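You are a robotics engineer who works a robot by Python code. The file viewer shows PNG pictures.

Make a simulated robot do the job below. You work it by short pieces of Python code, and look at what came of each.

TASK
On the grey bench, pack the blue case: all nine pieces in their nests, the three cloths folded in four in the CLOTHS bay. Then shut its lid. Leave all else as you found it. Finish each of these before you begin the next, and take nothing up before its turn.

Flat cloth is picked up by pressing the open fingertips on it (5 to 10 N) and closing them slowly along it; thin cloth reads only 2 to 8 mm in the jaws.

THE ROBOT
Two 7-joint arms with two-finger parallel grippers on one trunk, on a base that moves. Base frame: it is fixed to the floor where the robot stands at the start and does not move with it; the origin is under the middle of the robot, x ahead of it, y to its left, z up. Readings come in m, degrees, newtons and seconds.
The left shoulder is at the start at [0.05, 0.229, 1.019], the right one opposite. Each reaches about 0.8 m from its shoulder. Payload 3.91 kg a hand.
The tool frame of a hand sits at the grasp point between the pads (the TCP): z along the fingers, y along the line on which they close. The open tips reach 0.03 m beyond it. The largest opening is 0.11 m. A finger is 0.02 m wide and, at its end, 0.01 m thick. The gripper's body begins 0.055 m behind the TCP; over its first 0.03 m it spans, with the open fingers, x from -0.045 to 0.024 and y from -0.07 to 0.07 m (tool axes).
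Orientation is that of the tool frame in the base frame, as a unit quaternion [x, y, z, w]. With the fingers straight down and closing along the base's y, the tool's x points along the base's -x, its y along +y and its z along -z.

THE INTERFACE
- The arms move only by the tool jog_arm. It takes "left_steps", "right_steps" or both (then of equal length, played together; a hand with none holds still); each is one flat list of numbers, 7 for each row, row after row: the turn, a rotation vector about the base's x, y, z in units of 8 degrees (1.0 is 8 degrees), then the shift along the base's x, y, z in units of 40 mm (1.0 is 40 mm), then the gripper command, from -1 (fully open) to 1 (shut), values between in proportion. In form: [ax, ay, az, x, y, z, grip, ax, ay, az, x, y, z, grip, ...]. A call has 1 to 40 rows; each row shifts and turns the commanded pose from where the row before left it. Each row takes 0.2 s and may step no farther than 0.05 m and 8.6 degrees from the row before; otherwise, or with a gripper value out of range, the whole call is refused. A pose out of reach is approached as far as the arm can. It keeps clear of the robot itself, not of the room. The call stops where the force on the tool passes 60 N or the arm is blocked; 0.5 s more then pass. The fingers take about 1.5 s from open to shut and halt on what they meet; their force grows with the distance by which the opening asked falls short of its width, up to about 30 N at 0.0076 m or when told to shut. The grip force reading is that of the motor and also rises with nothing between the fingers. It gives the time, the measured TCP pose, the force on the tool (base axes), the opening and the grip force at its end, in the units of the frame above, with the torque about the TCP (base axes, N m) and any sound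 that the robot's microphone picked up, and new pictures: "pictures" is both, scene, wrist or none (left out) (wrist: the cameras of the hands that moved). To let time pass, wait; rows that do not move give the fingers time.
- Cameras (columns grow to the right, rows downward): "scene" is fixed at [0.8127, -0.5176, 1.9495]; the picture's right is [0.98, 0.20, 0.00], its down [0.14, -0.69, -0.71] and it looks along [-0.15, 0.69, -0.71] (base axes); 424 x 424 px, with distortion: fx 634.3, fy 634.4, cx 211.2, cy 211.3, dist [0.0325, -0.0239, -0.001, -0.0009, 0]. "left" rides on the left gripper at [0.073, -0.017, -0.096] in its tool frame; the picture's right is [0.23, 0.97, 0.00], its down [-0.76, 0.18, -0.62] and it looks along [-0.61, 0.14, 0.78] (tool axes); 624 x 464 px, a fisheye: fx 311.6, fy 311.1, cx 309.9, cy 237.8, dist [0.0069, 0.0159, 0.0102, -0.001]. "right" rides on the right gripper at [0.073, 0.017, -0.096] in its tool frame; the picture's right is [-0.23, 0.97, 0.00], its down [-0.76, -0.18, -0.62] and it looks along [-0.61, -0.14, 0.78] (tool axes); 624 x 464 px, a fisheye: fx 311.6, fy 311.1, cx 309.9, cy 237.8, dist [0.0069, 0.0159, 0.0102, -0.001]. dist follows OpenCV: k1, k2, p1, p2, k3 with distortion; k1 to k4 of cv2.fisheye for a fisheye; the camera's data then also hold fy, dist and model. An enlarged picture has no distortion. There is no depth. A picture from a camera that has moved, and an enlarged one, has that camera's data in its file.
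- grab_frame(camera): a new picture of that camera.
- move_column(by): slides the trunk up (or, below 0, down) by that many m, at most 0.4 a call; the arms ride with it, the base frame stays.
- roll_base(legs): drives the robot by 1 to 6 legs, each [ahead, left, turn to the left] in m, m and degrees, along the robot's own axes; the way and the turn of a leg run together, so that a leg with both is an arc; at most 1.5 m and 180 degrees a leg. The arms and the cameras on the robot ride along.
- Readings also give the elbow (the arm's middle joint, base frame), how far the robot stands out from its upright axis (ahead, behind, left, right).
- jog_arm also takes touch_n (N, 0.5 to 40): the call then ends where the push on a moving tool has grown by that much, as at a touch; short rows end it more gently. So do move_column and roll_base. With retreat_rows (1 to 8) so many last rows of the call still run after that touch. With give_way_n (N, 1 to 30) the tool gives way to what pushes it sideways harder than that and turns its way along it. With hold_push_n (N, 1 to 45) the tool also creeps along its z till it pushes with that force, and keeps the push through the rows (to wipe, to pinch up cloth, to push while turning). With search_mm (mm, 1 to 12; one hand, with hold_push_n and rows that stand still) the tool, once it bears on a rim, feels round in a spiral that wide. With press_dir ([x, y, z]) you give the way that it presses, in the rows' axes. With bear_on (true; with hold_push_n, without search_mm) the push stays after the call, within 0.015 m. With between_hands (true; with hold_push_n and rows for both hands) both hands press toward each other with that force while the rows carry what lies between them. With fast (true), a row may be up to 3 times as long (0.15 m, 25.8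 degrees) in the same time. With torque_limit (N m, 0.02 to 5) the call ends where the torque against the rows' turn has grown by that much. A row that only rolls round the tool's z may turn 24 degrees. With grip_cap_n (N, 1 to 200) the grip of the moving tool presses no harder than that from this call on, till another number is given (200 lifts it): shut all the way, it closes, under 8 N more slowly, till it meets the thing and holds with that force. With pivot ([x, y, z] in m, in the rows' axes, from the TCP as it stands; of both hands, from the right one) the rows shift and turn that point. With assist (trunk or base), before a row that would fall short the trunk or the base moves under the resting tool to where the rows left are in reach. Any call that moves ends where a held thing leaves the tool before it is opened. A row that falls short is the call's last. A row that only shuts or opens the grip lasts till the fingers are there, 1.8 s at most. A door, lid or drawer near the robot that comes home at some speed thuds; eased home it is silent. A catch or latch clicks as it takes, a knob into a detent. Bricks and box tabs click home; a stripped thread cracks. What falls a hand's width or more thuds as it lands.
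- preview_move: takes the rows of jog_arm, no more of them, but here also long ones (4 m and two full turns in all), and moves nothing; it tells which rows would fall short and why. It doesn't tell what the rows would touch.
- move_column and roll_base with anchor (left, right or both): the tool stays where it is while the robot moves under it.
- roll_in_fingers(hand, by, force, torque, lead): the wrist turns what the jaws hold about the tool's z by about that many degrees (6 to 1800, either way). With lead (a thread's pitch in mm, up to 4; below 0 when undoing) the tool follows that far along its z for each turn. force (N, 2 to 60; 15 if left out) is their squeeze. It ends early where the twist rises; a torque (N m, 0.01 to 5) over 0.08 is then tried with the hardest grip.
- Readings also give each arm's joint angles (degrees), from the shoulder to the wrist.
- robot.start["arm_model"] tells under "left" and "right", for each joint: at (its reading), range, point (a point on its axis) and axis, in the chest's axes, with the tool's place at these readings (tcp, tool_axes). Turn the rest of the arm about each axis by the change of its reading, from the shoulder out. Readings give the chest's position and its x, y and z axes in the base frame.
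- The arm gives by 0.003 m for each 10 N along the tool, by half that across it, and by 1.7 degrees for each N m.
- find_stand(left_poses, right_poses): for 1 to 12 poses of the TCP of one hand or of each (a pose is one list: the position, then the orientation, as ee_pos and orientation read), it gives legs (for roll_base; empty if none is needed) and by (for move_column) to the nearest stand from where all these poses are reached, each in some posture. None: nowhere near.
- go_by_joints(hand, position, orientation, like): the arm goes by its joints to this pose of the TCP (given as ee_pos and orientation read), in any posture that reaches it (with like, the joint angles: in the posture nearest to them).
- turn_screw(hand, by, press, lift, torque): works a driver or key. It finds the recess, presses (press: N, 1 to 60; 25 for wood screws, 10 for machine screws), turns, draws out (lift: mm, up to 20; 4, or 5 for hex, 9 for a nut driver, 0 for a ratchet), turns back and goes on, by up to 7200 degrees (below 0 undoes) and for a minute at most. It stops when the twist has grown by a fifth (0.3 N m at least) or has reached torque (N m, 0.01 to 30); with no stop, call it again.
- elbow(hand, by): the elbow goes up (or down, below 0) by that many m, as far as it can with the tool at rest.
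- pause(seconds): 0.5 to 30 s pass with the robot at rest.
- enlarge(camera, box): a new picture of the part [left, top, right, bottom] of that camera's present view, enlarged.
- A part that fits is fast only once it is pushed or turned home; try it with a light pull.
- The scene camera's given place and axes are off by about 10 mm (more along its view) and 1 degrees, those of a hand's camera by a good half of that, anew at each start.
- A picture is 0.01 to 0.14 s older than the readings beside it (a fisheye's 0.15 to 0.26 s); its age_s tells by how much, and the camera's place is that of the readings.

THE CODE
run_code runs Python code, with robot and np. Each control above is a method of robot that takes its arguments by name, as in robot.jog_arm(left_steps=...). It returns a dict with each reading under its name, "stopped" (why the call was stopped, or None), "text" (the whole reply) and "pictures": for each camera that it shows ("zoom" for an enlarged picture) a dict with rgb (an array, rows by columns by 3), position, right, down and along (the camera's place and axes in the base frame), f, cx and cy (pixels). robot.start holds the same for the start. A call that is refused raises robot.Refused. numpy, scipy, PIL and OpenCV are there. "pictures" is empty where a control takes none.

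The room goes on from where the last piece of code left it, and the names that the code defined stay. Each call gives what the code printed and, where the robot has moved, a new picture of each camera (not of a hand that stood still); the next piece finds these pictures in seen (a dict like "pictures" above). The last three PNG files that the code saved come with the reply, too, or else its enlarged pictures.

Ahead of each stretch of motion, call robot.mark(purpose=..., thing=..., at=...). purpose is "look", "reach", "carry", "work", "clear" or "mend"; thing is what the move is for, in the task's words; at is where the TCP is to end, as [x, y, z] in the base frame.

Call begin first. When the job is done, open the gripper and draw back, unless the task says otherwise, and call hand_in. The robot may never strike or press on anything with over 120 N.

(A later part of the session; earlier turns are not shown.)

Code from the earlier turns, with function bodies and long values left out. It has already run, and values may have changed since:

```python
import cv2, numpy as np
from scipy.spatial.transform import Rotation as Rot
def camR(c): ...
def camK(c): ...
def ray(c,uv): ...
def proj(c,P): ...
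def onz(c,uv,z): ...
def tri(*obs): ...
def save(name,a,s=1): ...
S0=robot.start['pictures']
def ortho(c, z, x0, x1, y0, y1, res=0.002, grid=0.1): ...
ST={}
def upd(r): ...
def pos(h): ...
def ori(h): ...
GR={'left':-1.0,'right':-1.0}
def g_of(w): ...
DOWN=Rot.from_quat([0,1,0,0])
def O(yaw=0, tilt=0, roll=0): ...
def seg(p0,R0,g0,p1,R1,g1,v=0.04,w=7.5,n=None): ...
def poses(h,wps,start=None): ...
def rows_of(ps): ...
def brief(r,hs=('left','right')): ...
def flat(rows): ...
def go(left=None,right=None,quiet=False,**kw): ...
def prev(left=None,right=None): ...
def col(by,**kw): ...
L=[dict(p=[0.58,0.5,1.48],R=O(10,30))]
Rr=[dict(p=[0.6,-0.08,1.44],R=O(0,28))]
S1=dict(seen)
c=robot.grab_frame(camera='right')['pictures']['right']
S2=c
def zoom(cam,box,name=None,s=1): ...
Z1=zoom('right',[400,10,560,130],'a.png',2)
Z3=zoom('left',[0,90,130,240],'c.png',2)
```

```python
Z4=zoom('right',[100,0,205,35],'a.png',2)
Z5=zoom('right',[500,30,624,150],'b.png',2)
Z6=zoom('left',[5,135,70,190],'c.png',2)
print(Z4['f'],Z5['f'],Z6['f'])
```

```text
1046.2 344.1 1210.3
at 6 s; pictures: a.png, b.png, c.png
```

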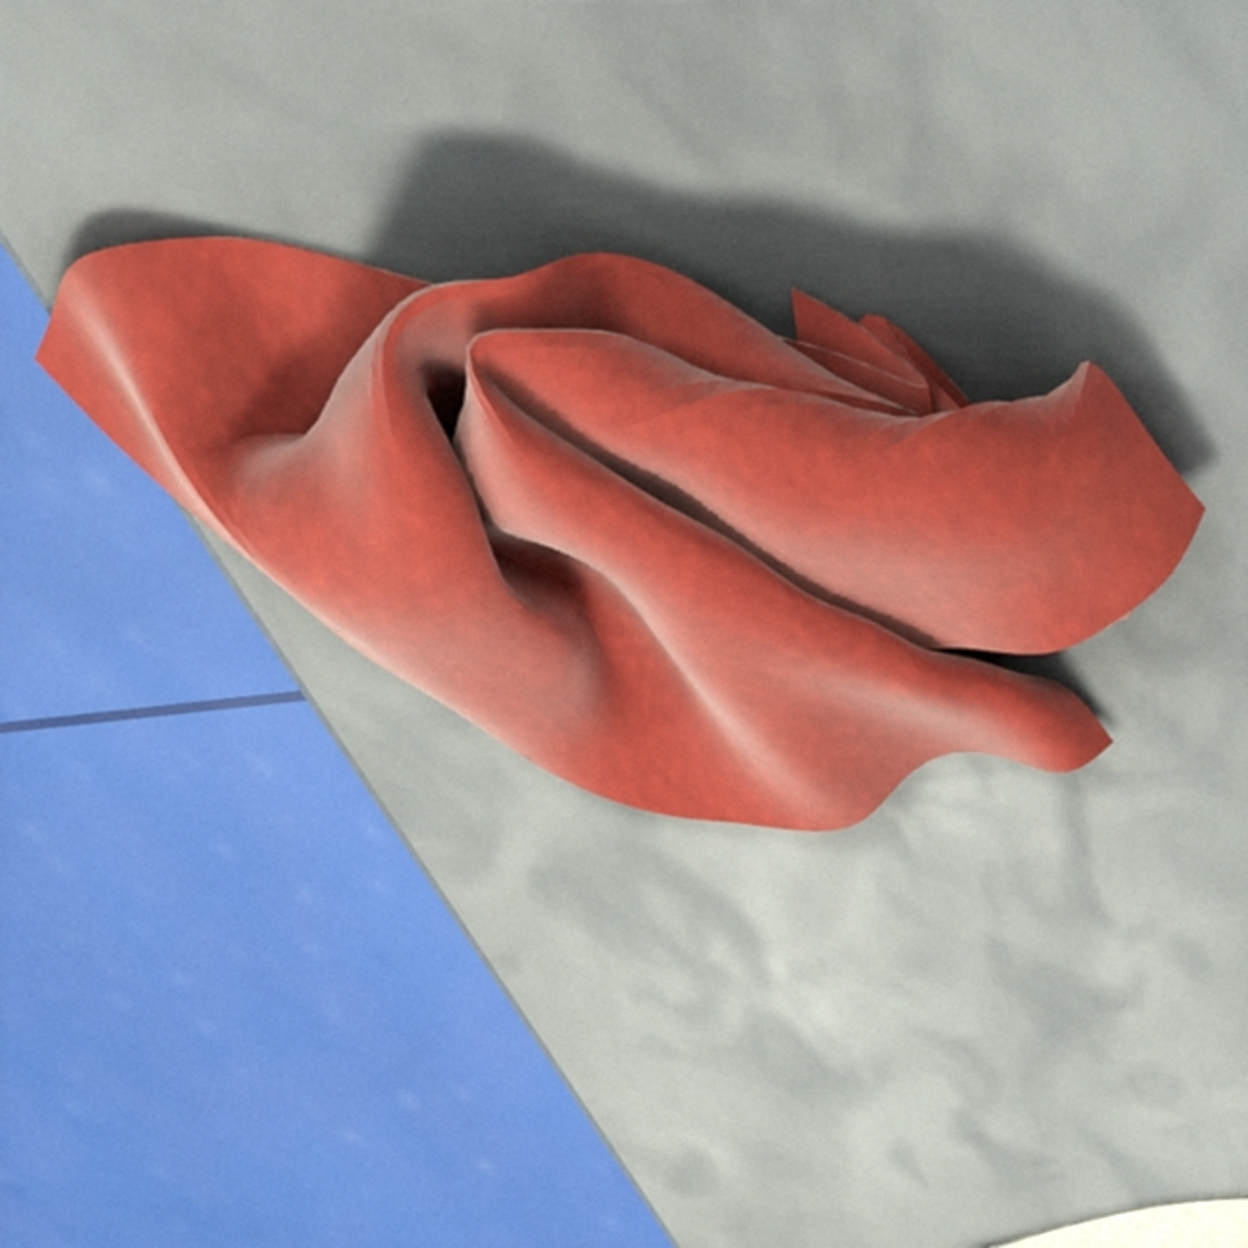

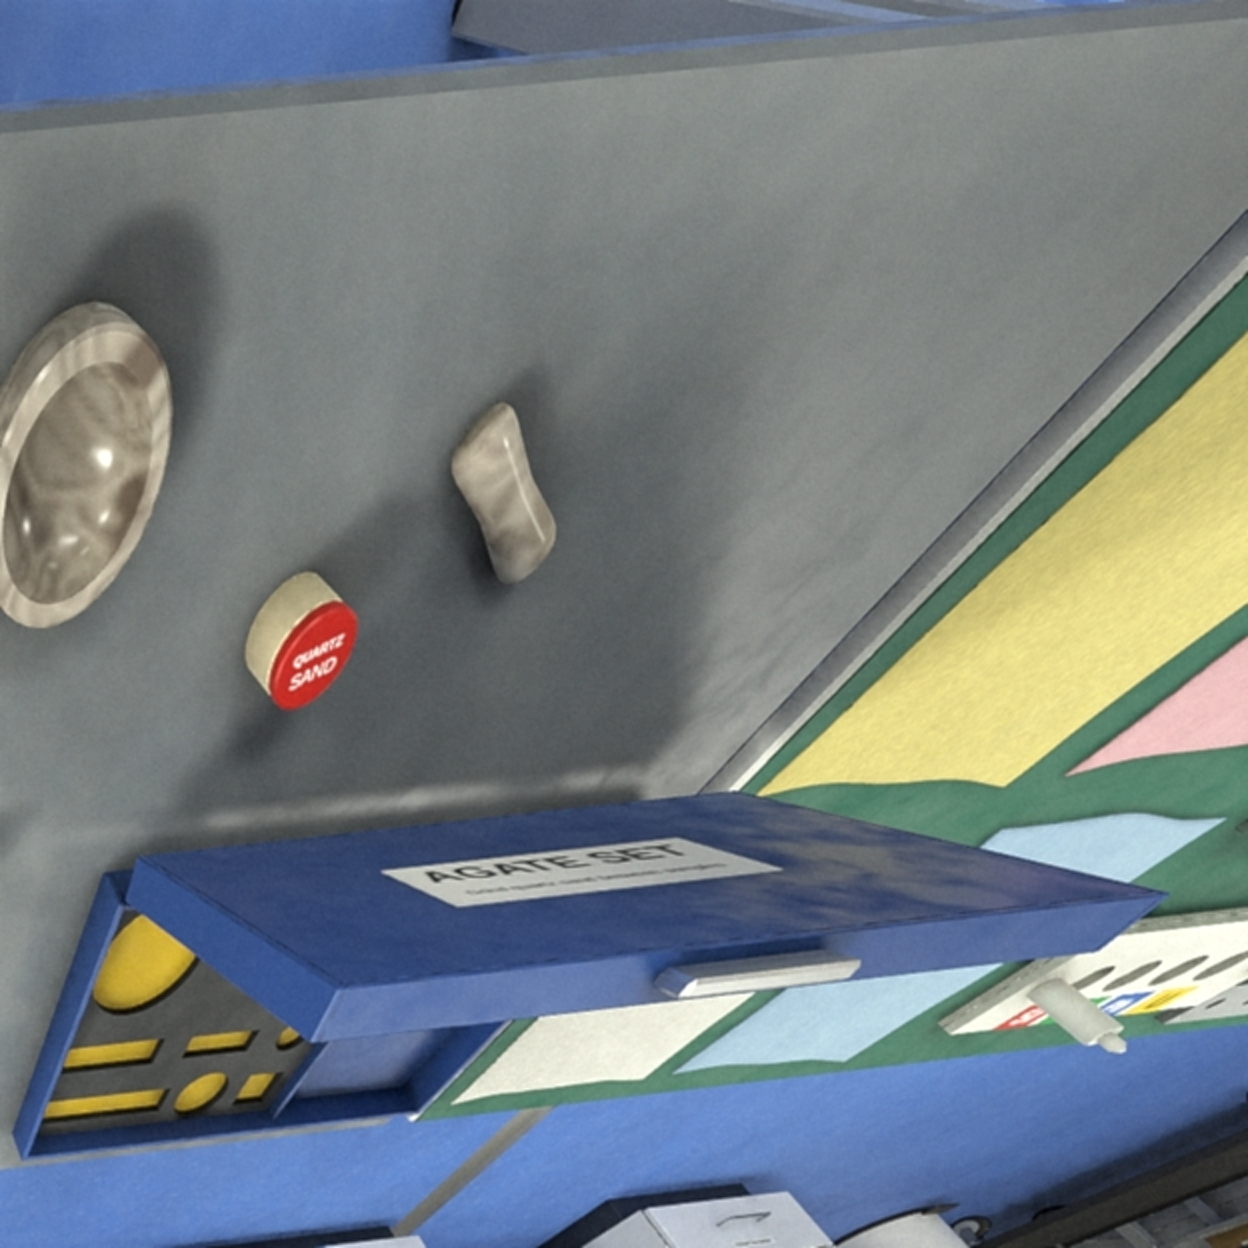

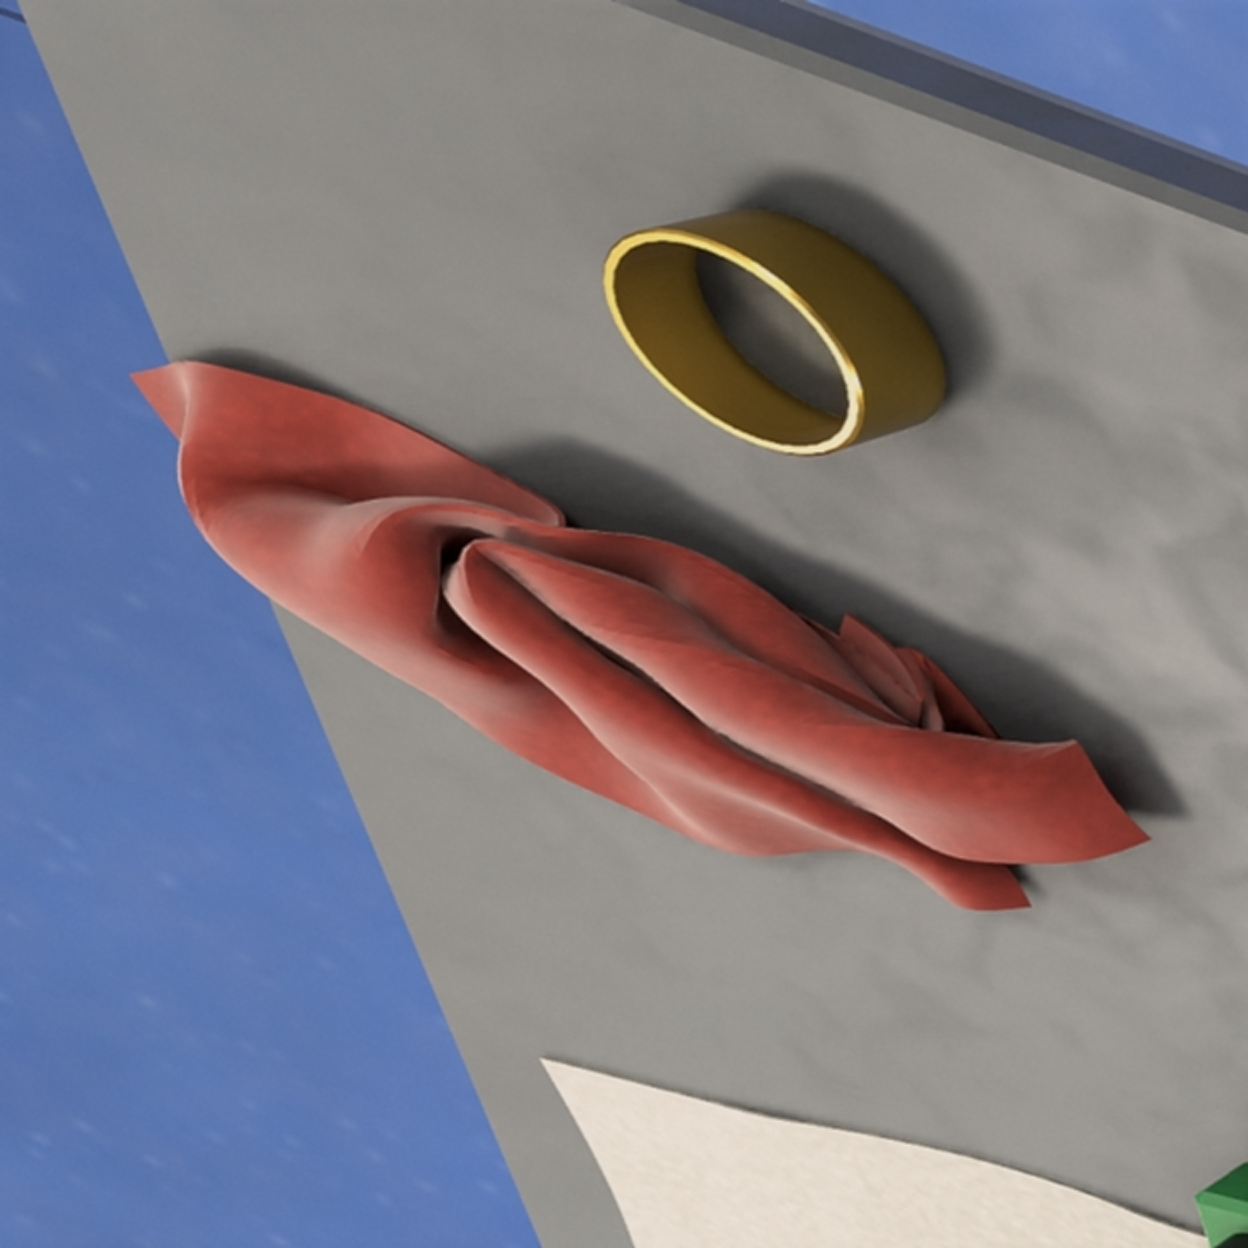

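```python
save('a.png',np.vstack([ortho(S2,0.0,0.8,3.2,-2.6,2.0,res=0.004,grid=0.5),ortho(S1['right'],0.0,-0.4,1.6,-2.6,2.0,res=0.004,grid=0.5)]))
save('b.png',ortho(S1['left'],0.0,-0.6,2.0,-1.6,2.6,res=0.004,grid=0.5))
Zw=zoom('right',[0,60,200,400],'c.png',2)
print(Zw['f'],Zw['cx'],Zw['cy'])
```

```text
341.1 662.0 330.2
at 6 s; pictures: a.png, b.png, c.png
```

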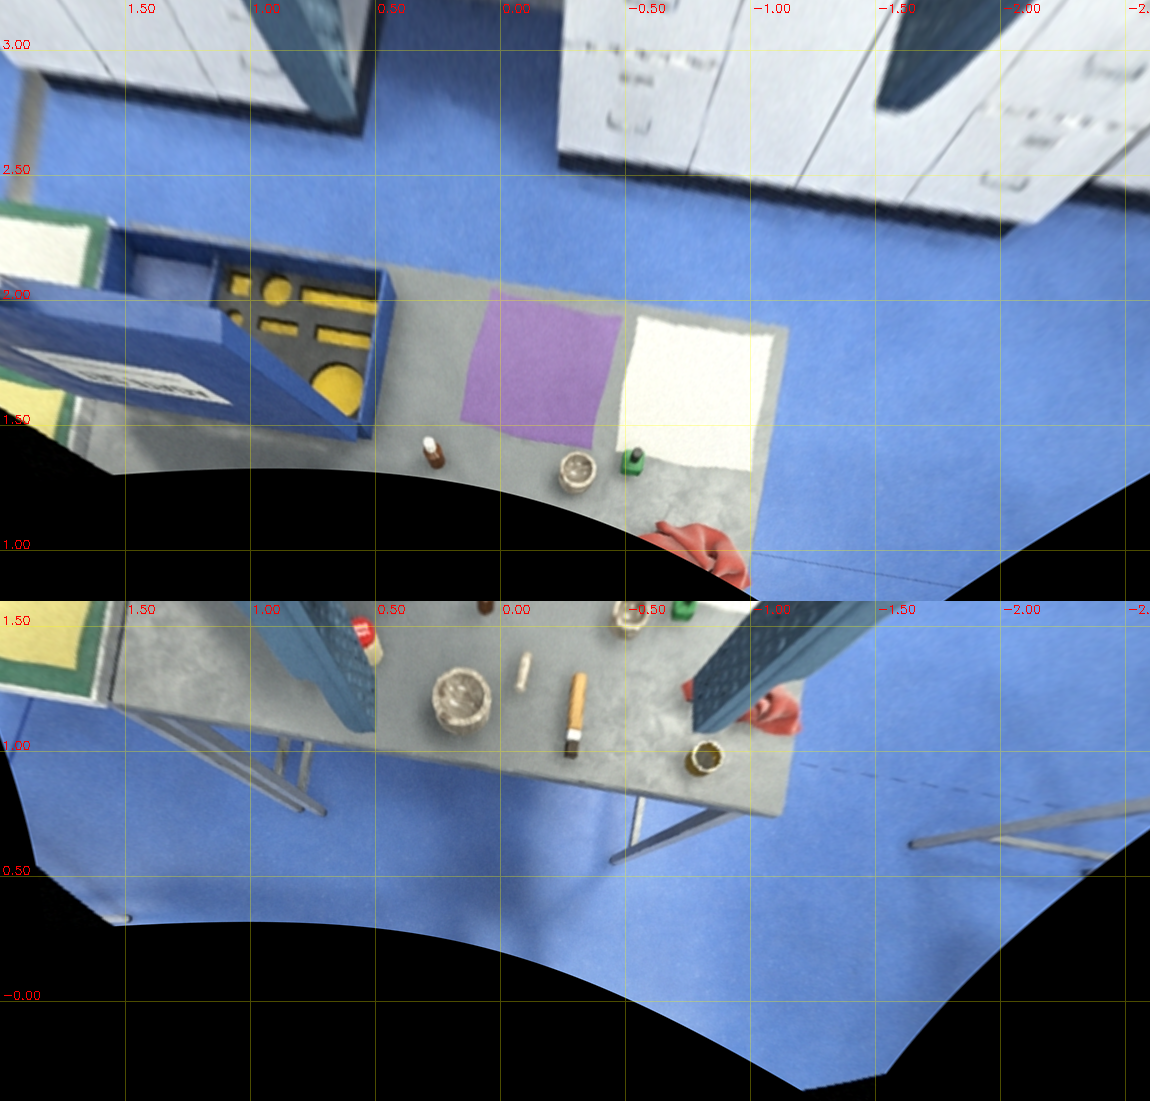

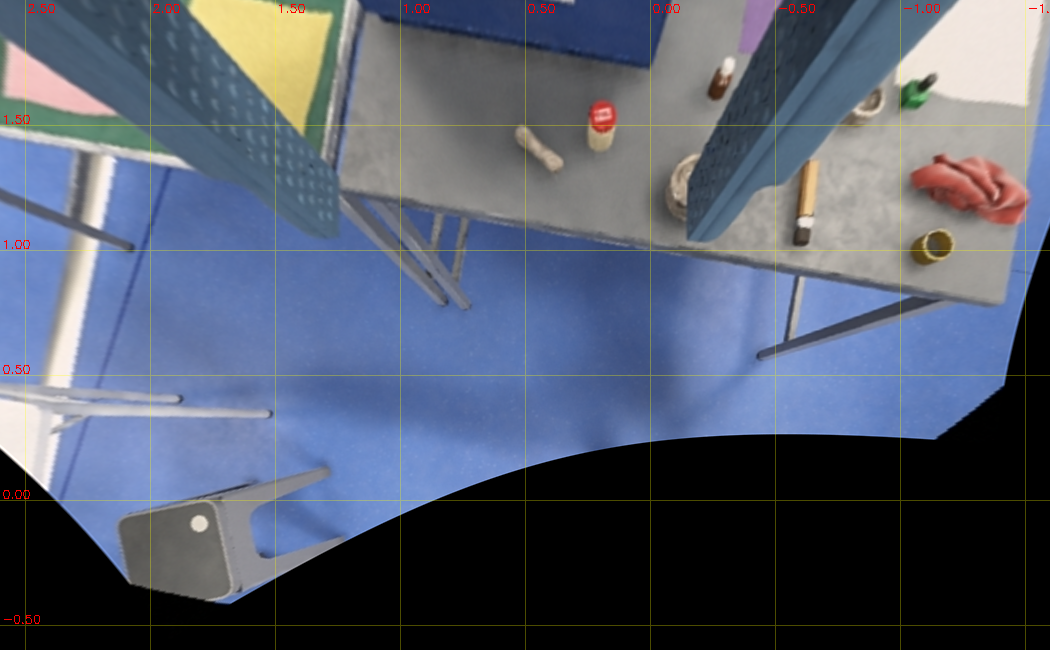

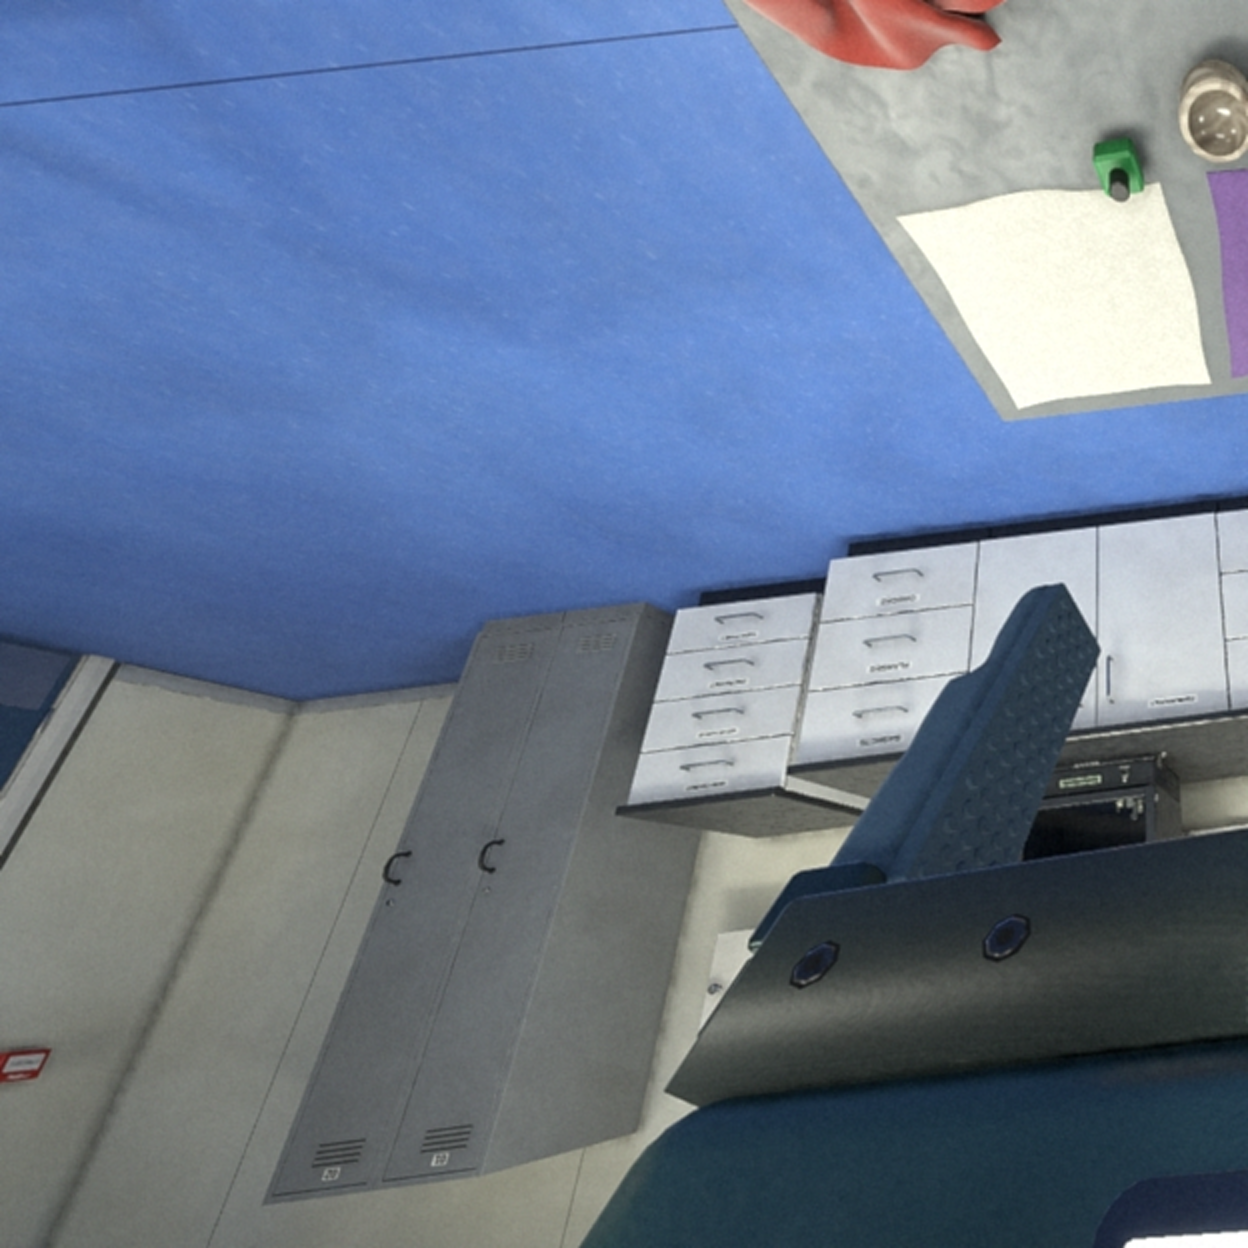

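```python
def tool2w(h,P,st=None):
    st=st or ST
    return Rot.from_quat(st[h+'_orientation']).apply(np.array(P,float))+np.array(st[h+'_ee_pos'])
def draw(c,polys,s=2,color=(255,0,0),im=None,closed=True):
    if im is None: im=cv2.resize(np.ascontiguousarray(c['rgb']),None,fx=s,fy=s,interpolation=cv2.INTER_CUBIC)
    for P in polys:
        P=np.array(P,float).reshape(-1,3)
        uv=(proj(c,P)+0.5)*s-0.5
        if len(P)==1: cv2.drawMarker(im,tuple(int(round(v)) for v in uv[0]),color,cv2.MARKER_CROSS,12,1)
        else: cv2.polylines(im,[np.round(uv*16).astype(np.int32)],closed,color,1,cv2.LINE_AA,4)
    return im
def fingers(h,gap=None,st=None):
    st=st or ST
    gap=st[h+'_finger_gap'] if gap is None else gap
    out=[]
    for sg in(1,-1):
        y=sg*gap/2
        out.append(tool2w(h,[[0.01,y,-0.03],[0.01,y,0.03],[-0.01,y,0.03],[-0.01,y,-0.03]],st))
        out.append(tool2w(h,[[0.01,y,0.03],[0.01,y+sg*0.01,0.03],[0.01,y+sg*0.01,0.0],[0.01,y,0.0]],st))
    return out
FZ={}
FZ['r1']=zoom('right',[140,190,240,290]);FZ['r2']=zoom('right',[405,145,505,245])
FZ['l1']=zoom('left',[105,140,205,240]);FZ['l2']=zoom('left',[395,195,495,295])
FZst=dict(ST)
save('a.png',np.hstack([draw(FZ[k],fingers('right'),1) for k in('r1','r2')]))
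save('b.png',np.hstack([draw(FZ[k],fingers('left'),1) for k in('l1','l2')]))
for h,k in(('right','r1'),('left','l1')):
    c=FZ[k];R=ori(h)
    print(h,R.inv().apply(c['position']-pos(h)),R.inv().apply(camR(c)))
```

```text
right [ 0.0729  0.0177 -0.0955] [[-0.2265  0.974  -0.0007]
 [-0.762  -0.1777 -0.6228]
 [-0.6067 -0.1405  0.7825]]
left [ 0.0726 -0.0169 -0.0955] [[ 0.2282  0.9736  0.0007]
 [-0.7615  0.179  -0.623 ]
 [-0.6067  0.1416  0.7822]]
at 6 s; pictures: a.png, b.png
```

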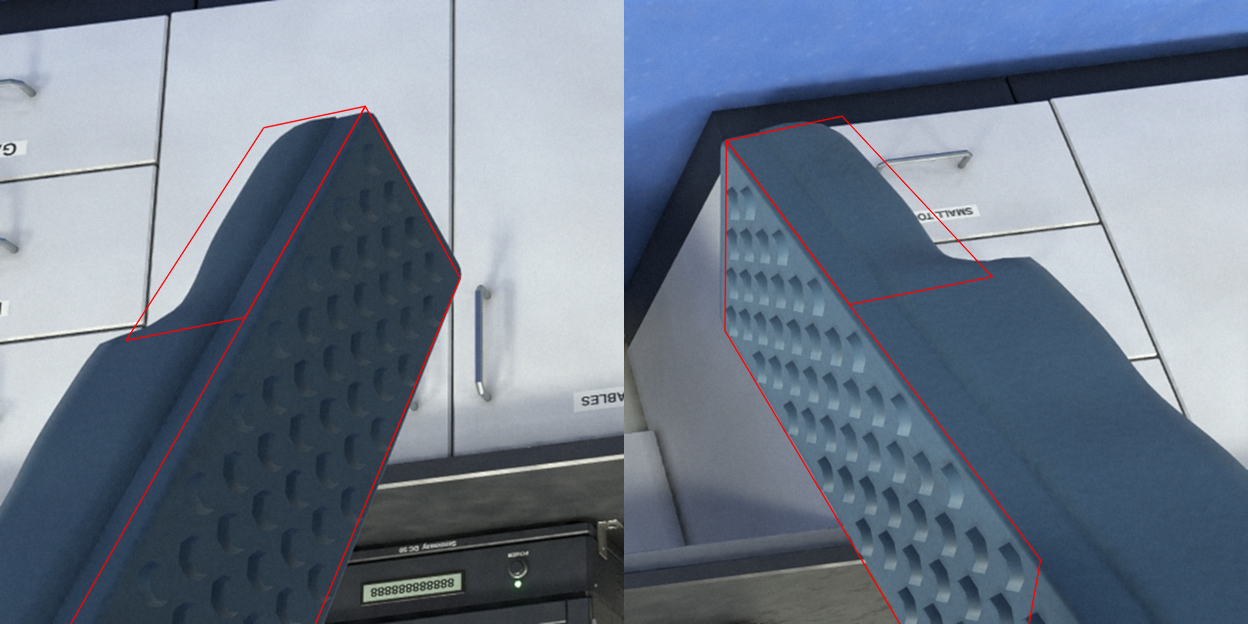

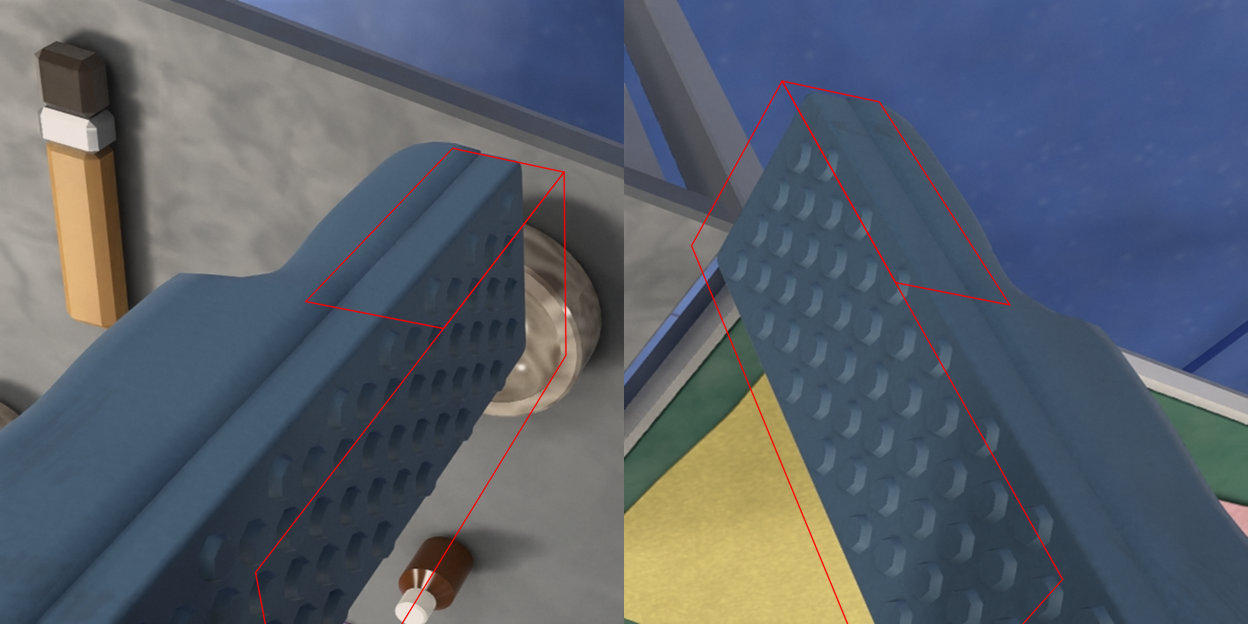

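```python
A1=zoom('right',[130,50,280,145]);A2=zoom('right',[250,20,390,130]);A3=zoom('left',[0,85,90,270]);A4=zoom('left',[195,190,385,330])
def show(name,cs,s=1):
    ims=[cv2.resize(np.ascontiguousarray(c['rgb'] if isinstance(c,dict) else c),None,fx=s,fy=s,interpolation=cv2.INTER_CUBIC) for c in cs]
    H=max(i.shape[0] for i in ims)
    save(name,np.hstack([np.pad(i,((0,H-i.shape[0]),(0,0),(0,0))) for i in ims]))
show('a.png',[A1,A2]);show('b.png',[A3,A4]);show('c.png',[S1['right']],2)
```

```text
at 6 s; pictures: a.png, b.png, c.png
```

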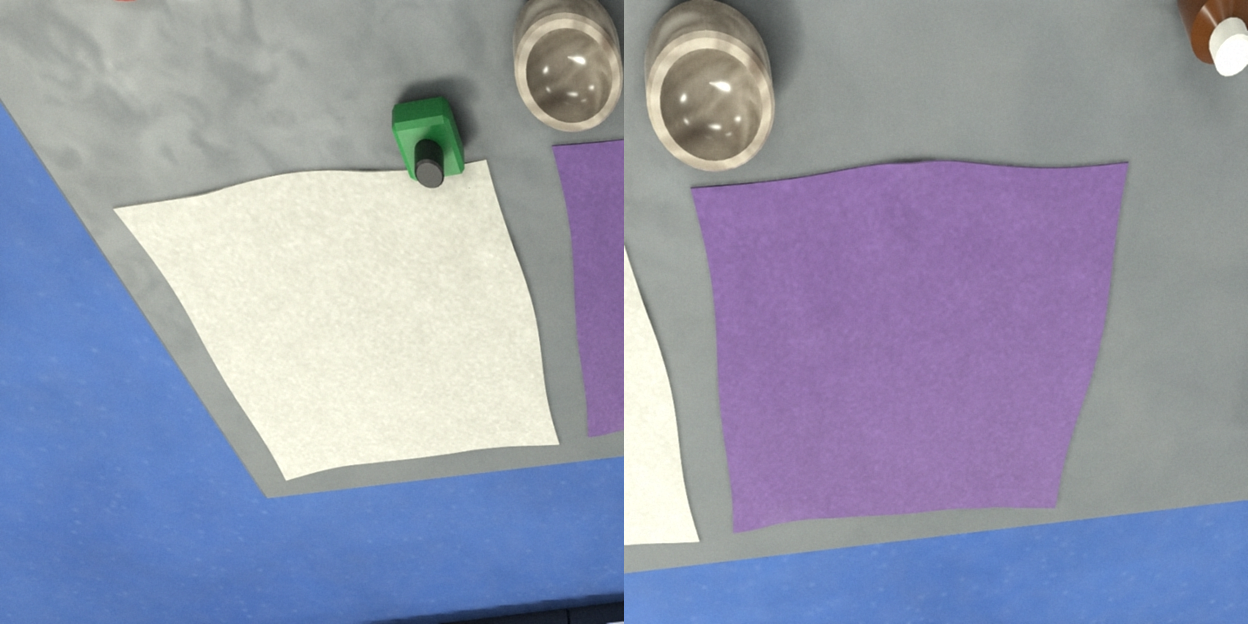

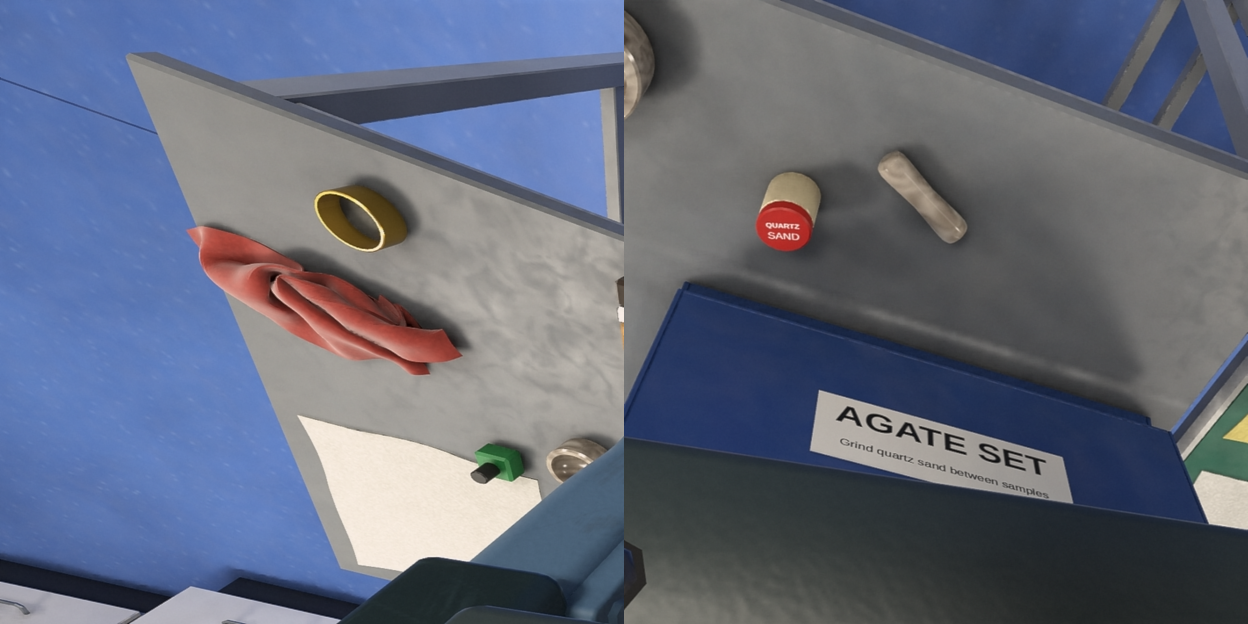

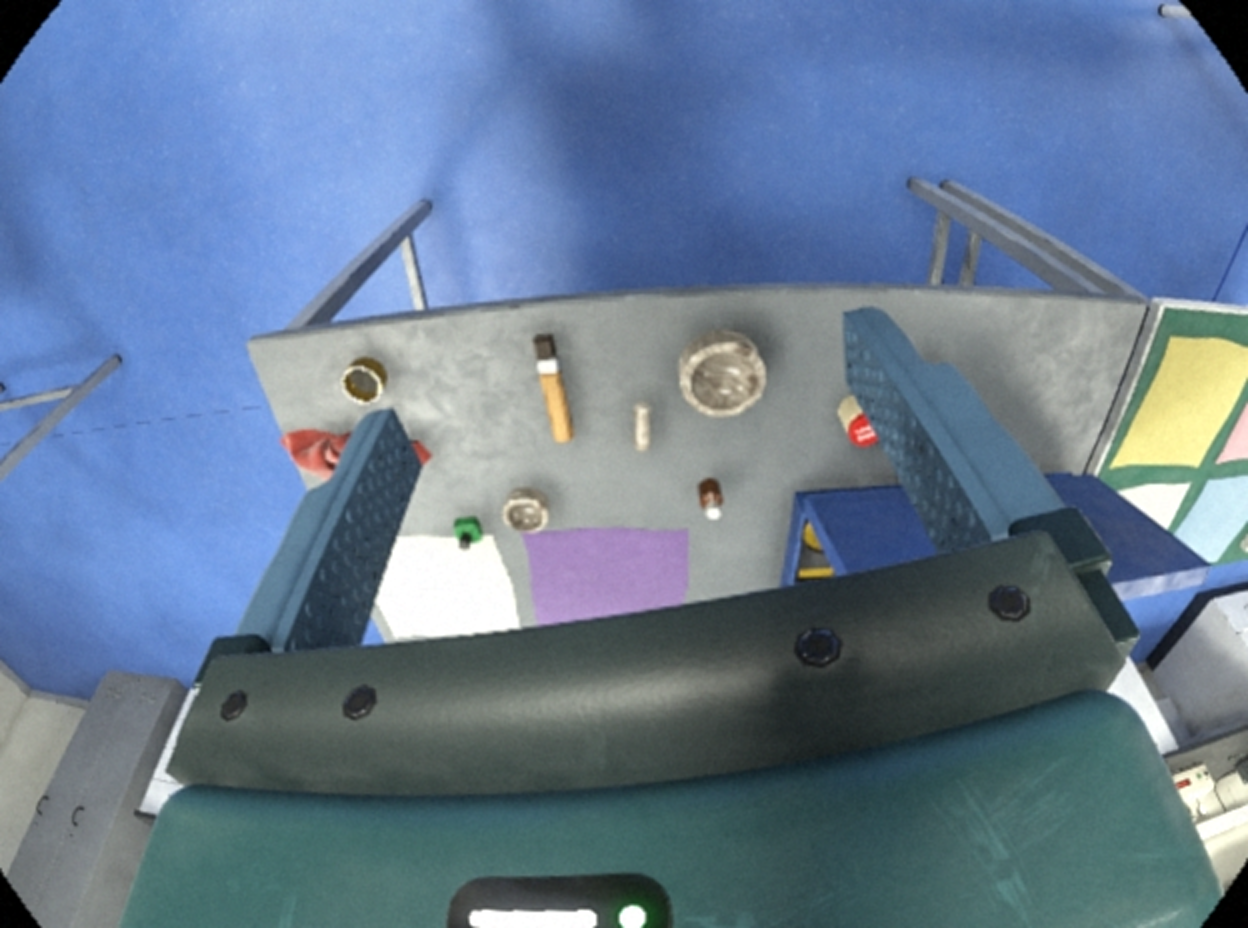

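```python
from scipy.optimize import least_squares
def u2(x,y,s=2): return ((x+0.5)/s-0.5,(y+0.5)/s-0.5)
CAL={'left':np.zeros(6),'right':np.zeros(6),'scene':np.zeros(6)}
def applyc(c,x,dv=None):
    R=camR(c); U,_,Vt=np.linalg.svd(R); R=U@Vt
    d=dict(c); p=np.array(c['position'],float)+x[3:]@R
    R2=Rot.from_rotvec(x[:3]).as_matrix().T@R
    if dv is not None:
        p=p+dv[3:]; R2=R2@Rot.from_rotvec(dv[:3]).as_matrix().T
    d['position']=p; d['right'],d['down'],d['along']=R2
    return d
FOBS=[('right',FZ['r1'],[0.01,-0.055,0.03],(369,110)),('right',FZ['r1'],[-0.01,-0.055,0.03],(463,272)),
('right',FZ['r2'],[0.01,0.055,0.03],(97,141)),('right',FZ['r2'],[-0.01,0.055,0.03],(99,331)),
('left',FZ['l1'],[0.01,-0.055,0.03],(522,162)),('left',FZ['l1'],[-0.01,-0.055,0.03],(525,353)),
('left',FZ['l2'],[0.01,0.055,0.03],(182,94)),('left',FZ['l2'],[-0.01,0.055,0.03],(93,259))]
FOBS=[(h,c,tool2w(h,P,FZst),uv) for h,c,P,uv in FOBS]
# observations: name -> list of (hand, view id, picture, uv)
OBS={}
def ob(n,*a): OBS.setdefault(n,[]).extend(a)
r0=lambda x,y:('right','r0',S0['right'],u2(x,y)); r1=lambda x,y:('right','r1',S1['right'],u2(x,y)); l0=lambda x,y:('left','l0',S0['left'],u2(x,y))
R2_=lambda c,uv:('right','r2',c,uv); L1_=lambda c,uv:('left','l1',c,uv)
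ob('W1',R2_(A1,(114,209)),L1_(A3,(298,415)))
ob('W2',R2_(A1,(486,160)),r1(494,535),L1_(Z3,u2(935,1028)))
ob('W3',R2_(A1,(286,480)),L1_(A3,(358,566)))
ob('Bfr',R2_(A1,(268,498)),L1_(A3,(340,568)))
ob('Bnr',L1_(A3,(126,56)),r1(249,342),r0(150,452))
ob('P1',R2_(A2,(67,187)),r1(525,533)); ob('P2',R2_(A2,(505,162)),r1(688,530))
ob('gcap',R2_(A1,(430,173)),L1_(A3,(481,478)),r1(464,544))
ob('red1',R2_(Z4,u2(37,357)),L1_(Z6,u2(131,375)));ob('red2',R2_(Z4,u2(1205,509)),L1_(Z6,u2(1152,838)))
ob('red3',R2_(Z4,u2(1113,741)),L1_(Z6,u2(1031,906)));ob('red4',R2_(Z4,u2(793,288)),L1_(Z6,u2(846,614)))
ob('lab1',R2_(Z1,u2(742,481)),L1_(A4,(195,390)));ob('lab2',R2_(Z1,u2(886,548)),L1_(A4,(187,451)));ob('lab3',R2_(Z5,u2(680,838)),L1_(A4,(439,457)))
ob('jar',L1_(A4,(160,230)),R2_(Z5,u2(315,657)))
ob('leg1',r0(397,232),r1(428,203),l0(229,141));ob('leg2',r0(955,207),r1(911,182),l0(738,312));ob('leg3',r0(74,398),r1(119,357))
def BA(OBS,flatnames=(),verbose=True,sv=(0.003,0.002)):
    names=list(OBS); views=sorted({o[1] for n in names for o in OBS[n]})
    X0=np.array([tri(*[(applyc(o[2],CAL[o[0]]),o[3]) for o in OBS[n]])[0] for n in names])
    hs=['left','right','scene']
    def unpack(x):
        cal={h:x[6*i:6*i+6] for i,h in enumerate(hs)}
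        dv={v:x[18+6*i:24+6*i] for i,v in enumerate(views)}
        return cal,dv,x[18+6*len(views):-1].reshape(-1,3),x[-1]
    def res(x,det=False):
        cal,dv,X,z0=unpack(x); r=[];D=[]
        for h,c,P,uv in FOBS:
            e=(proj(applyc(c,cal[h]),P)[0]-uv)/3.0; r+=list(e); D.append(('f'+h,e*3))
        for i,n in enumerate(names):
            for h,v,c,uv in OBS[n]:
                e=(proj(applyc(c,cal[h],dv[v]),X[i])[0]-uv); r+=list(e/1.0); D.append((n+v,e))
            if n in flatnames: r.append((X[i,2]-z0)/0.0012)
        for h in hs:
            k=2 if h=='scene' else 1
            r+=list(cal[h][:3]/(0.009*k))+list(cal[h][3:]/(0.005*k))
        for v in views: r+=list(dv[v][:3]/sv[0])+list(dv[v][3:]/sv[1])
        return D if det else np.array(r)
    x0=np.r_[CAL['left'],CAL['right'],CAL['scene'],np.zeros(6*len(views)),X0.ravel(),0.8]
    s=least_squares(res,x0,x_scale=0.01,loss='soft_l1',f_scale=2.0)
    cal,dv,X,z0=unpack(s.x)
    if verbose:
        for h in hs: print(h,np.degrees(cal[h][:3]),cal[h][3:]*1000)
        print('z0',z0); print([(n,np.round(e,1).tolist()) for n,e in res(s.x,True) if np.abs(e).max()>1.5])
        for v in views: print(v,np.degrees(dv[v][:3]).round(2),(dv[v][3:]*1000).round(1))
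    return cal,dv,dict(zip(names,X)),z0
cal,dv,PT,z0=BA(OBS,('W1','W2','W3','P1','P2','Bfr','Bnr'))
for n,p in PT.items(): print(n,p)
```

```text
left [ 0.4027 -0.0473 -0.2434] [ 0.8347 -0.6051  8.2379]
right [-0.3223  0.2781  0.2105] [-0.8939 -0.676  -1.1812]
scene [-0.  0. -0.] [0. 0. 0.]
z0 0.787334078536714
[('fright', [0.5, -2.5]), ('fright', [0.8, 5.2]), ('fright', [-2.5, -2.1]), ('fleft', [-0.5, -2.0]), ('fleft', [1.3, 2.6]), ('fleft', [3.5, -4.1]), ('fleft', [-5.4, 4.4]), ('W3l1', [-0.3, -1.7])]
l0 [-0.02  0.02 -0.02] [-0.1 -0.1 -0. ]
l1 [-0.    0.04  0.05] [ 1.1  1.  -3.2]
r0 [-0.05 -0.01 -0.02] [-0.1 -0.4  0.3]
r1 [-0.08 -0.01  0.04] [-0.1 -0.2  0.9]
r2 [ 0.29 -0.03  0.01] [-0.7 -0.3  1.3]
W1 [ 0.9    -0.5124  0.787 ]
W2 [ 0.9371 -0.2622  0.7876]
W3 [ 1.1542 -0.5542  0.7873]
Bfr [ 1.1684 -0.5827  0.7871]
Bnr [ 0.5324 -0.4724  0.7874]
P1 [ 0.9404 -0.2159  0.7873]
P2 [0.9955 0.0311 0.7875]
gcap [ 0.9089 -0.2887  0.8311]
red1 [ 0.6863 -0.5113  0.7869]
red2 [ 0.7655 -0.2842  0.7965]
red3 [ 0.8017 -0.3333  0.7914]
red4 [ 0.714  -0.3496  0.7901]
lab1 [0.9213 0.3391 0.9319]
lab2 [0.9022 0.3426 1.0102]
lab3 [0.9597 0.5614 0.931 ]
jar [0.8308 0.2857 0.8419]
leg1 [ 0.5713 -0.4469 -0.0199]
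leg2 [ 0.7767  0.7372 -0.05  ]
leg3 [ 0.6334 -1.6348 -0.004 ]
at 6 s; pictures: none, as the robot has not moved
```

```python
CAL.update(cal); ZB=0.787
TH=-9.8; OB=np.array([0.5324,-0.4724,0.0]); RB=Rot.from_euler('z',TH,degrees=True)
def W(a,b=None,z=None):
    P=np.array(a,float) if b is None else np.array([a,b,z],float)
    return RB.apply(P)+OB
def Bc(P): return RB.inv().apply(np.array(P,float)-OB)
def C(h,c): return applyc(c,CAL[h])
def onplane(c,uv,p0,n):
    d=ray(c,uv)[0];p=np.array(c['position']);return p+d*((p0-p)@n)/(d@n)
for n,p in PT.items(): print(n,Bc(p))
nl=np.cross(PT['lab2']-PT['lab1'],RB.apply([0,1,0]));nl/=np.linalg.norm(nl)
print('lid top R',Bc(onplane(C('right',Z1),u2(668,697),PT['lab1'],nl)),'lid bottom R',Bc(onplane(C('right',Z1),u2(290,455),PT['lab1'],nl)),'top L',Bc(onplane(C('right',Z5),u2(1165,892),PT['lab1'],nl)))
print('pestle ends',Bc(onz(C('left',A4),[(264,160),(334,236)],ZB+0.011)))
c=C('right',S1['right'])
for n,uv,z in[('sieve',(363,385),.025),('brush tip',(543,335),.008),('brush end',(565,442),.008),('sp1',(642,404),.008),('sp2',(642,450),.008),('mortar',(722,380),.045),('smortar',(526,515),.03),('brown',(713,513),.06)]:
    print(n,Bc(onz(c,u2(*uv),ZB+z)))
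print('case',Bc(onz(C('right',Z1),[u2(222,485),u2(52,975)],ZB)),Bc(onz(C('right',Z1),[u2(258,543),u2(72,1021),u2(812,932),u2(541,941)],ZB+0.045)))
print('nests',Bc(onz(C('right',Z1),[u2(300,660),u2(330,797),u2(445,805),u2(575,795),u2(345,890),u2(405,902),u2(512,888)],ZB+0.015)))
AM=robot.start['arm_model']
def FK(h,q,links=False):
    m=AM[h]; R=np.eye(3); t=np.zeros(3); pts=[];axs=[]
    for i in range(7):
        a=np.array(m['axis'][i],float);a/=np.linalg.norm(a);p=np.array(m['point'][i])
        pts.append(R@p+t);axs.append(R@a)
        Ri=Rot.from_rotvec(a*np.radians(q[i]-m['at'][i])).as_matrix()
        t=t+R@(p-Ri@p); R=R@Ri
    tcp=R@np.array(m['tcp'])+t; Rt=R@np.array(m['tool_axes']).T
    return (tcp,Rt,np.array(pts),np.array(axs)) if links else (tcp,Rt)
for h in('left','right'):
    p,R=FK(h,ST[h+'_joint angles']);print(h,p+ST['chest position'],Rot.from_matrix(R).as_quat(),pos(h))
    print(FK(h,np.zeros(7),True))
```

```text
W1 [0.3691 0.0232 0.787 ]
W2 [0.363  0.276  0.7876]
W3 [0.6266 0.0252 0.7873]
Bfr [ 0.6455 -0.0004  0.7871]
Bnr [-0.     -0.0001  0.7874]
P1 [0.3584 0.3222 0.7873]
P2 [0.3706 0.575  0.7875]
gcap [0.3398 0.2451 0.8311]
red1 [ 0.1583 -0.0121  0.7869]
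red2 [0.1977 0.2252 0.7965]
red3 [0.2417 0.1829 0.7914]
red4 [0.158  0.1519 0.7901]
lab1 [0.2451 0.8659 0.9319]
lab2 [0.2257 0.8661 1.0102]
lab3 [0.2451 1.0915 0.931 ]
jar [0.165  0.7978 0.8419]
leg1 [ 0.0339  0.0317 -0.0199]
leg2 [ 0.0348  1.2336 -0.05  ]
leg3 [ 0.2974 -1.1282 -0.004 ]
lid top R [0.2036 0.7283 1.0996] lid bottom R [0.2668 0.7222 0.8442] top L [0.2056 1.2328 1.0915]
pestle ends [[0.0954 0.8608 0.798 ]
 [0.1495 0.9465 0.798 ]]
sieve [0.0698 0.1655 0.812 ]
brush tip [0.0341 0.4005 0.795 ]
brush end [0.1909 0.4087 0.795 ]
sp1 [0.1393 0.512  0.795 ]
sp2 [0.2112 0.5088 0.795 ]
mortar [0.0883 0.6064 0.832 ]
smortar [0.2964 0.342  0.817 ]
brown [0.2838 0.599  0.847 ]
case [[0.3069 0.7271 0.787 ]
 [0.5845 0.73   0.787 ]] [[0.3068 0.7303 0.832 ]
 [0.5808 0.7309 0.832 ]
 [0.5747 1.2212 0.832 ]
 [0.5572 1.0281 0.832 ]]
nests [[0.3822 0.796  0.802 ]
 [0.463  0.8528 0.802 ]
 [0.4763 0.9285 0.802 ]
 [0.479  1.0086 0.802 ]
 [0.5286 0.8956 0.802 ]
 [0.5428 0.9418 0.802 ]
 [0.541  1.0103 0.802 ]]
left [0.3707 0.367  1.3977] [0.0006 1.     0.0026 0.0011] [0.3706 0.3668 1.3974]
(array([ 0.05 ,  0.229, -0.8  ]), array([[-1.    ,  0.0001, -0.0001],
       [ 0.0001,  1.    , -0.0001],
       [ 0.0001, -0.0001, -1.    ]]), array([[ 0.05  ,  0.1646,  0.    ],
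       [ 0.05  ,  0.229 ,  0.    ],
       [ 0.05  ,  0.229 , -0.093 ],
       [ 0.07  ,  0.229 , -0.31  ],
       [ 0.05  ,  0.229 , -0.406 ],
       [ 0.05  ,  0.229 , -0.61  ],
       [ 0.05  ,  0.229 , -0.665 ]]), array([[ 0.    , -1.    ,  0.    ],
       [ 1.    ,  0.    ,  0.    ],
       [ 0.    ,  0.    ,  1.    ],
       [-0.    , -1.    ,  0.0001],
       [ 0.    ,  0.0001,  1.    ],
       [-0.0001, -1.    ,  0.0001],
       [ 0.0001,  0.0001,  1.    ]]))
right [ 0.6393 -0.1198  1.4203] [ 0.0006  0.9663 -0.0018  0.2574] [ 0.6394 -0.1193  1.4204]
(array([ 0.05  , -0.2289, -0.8   ]), array([[-1.    , -0.0001, -0.0001],
       [-0.0001,  1.    ,  0.0001],
       [ 0.0002,  0.0001, -1.    ]]), array([[ 0.05  , -0.1646,  0.    ],
       [ 0.05  , -0.229 ,  0.    ],
       [ 0.05  , -0.229 , -0.093 ],
       [ 0.0701, -0.229 , -0.31  ],
       [ 0.0501, -0.229 , -0.406 ],
       [ 0.05  , -0.2291, -0.61  ],
       [ 0.0501, -0.229 , -0.665 ]]), array([[ 0.    , -1.    ,  0.    ],
       [-1.    ,  0.    ,  0.    ],
       [ 0.    , -0.    , -1.    ],
       [ 0.0001, -1.    ,  0.    ],
       [ 0.    ,  0.    , -1.    ],
       [-0.    , -1.    , -0.    ],
       [-0.0001,  0.0001, -1.    ]]))
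at 6 s; pictures: none, as the robot has not moved
```

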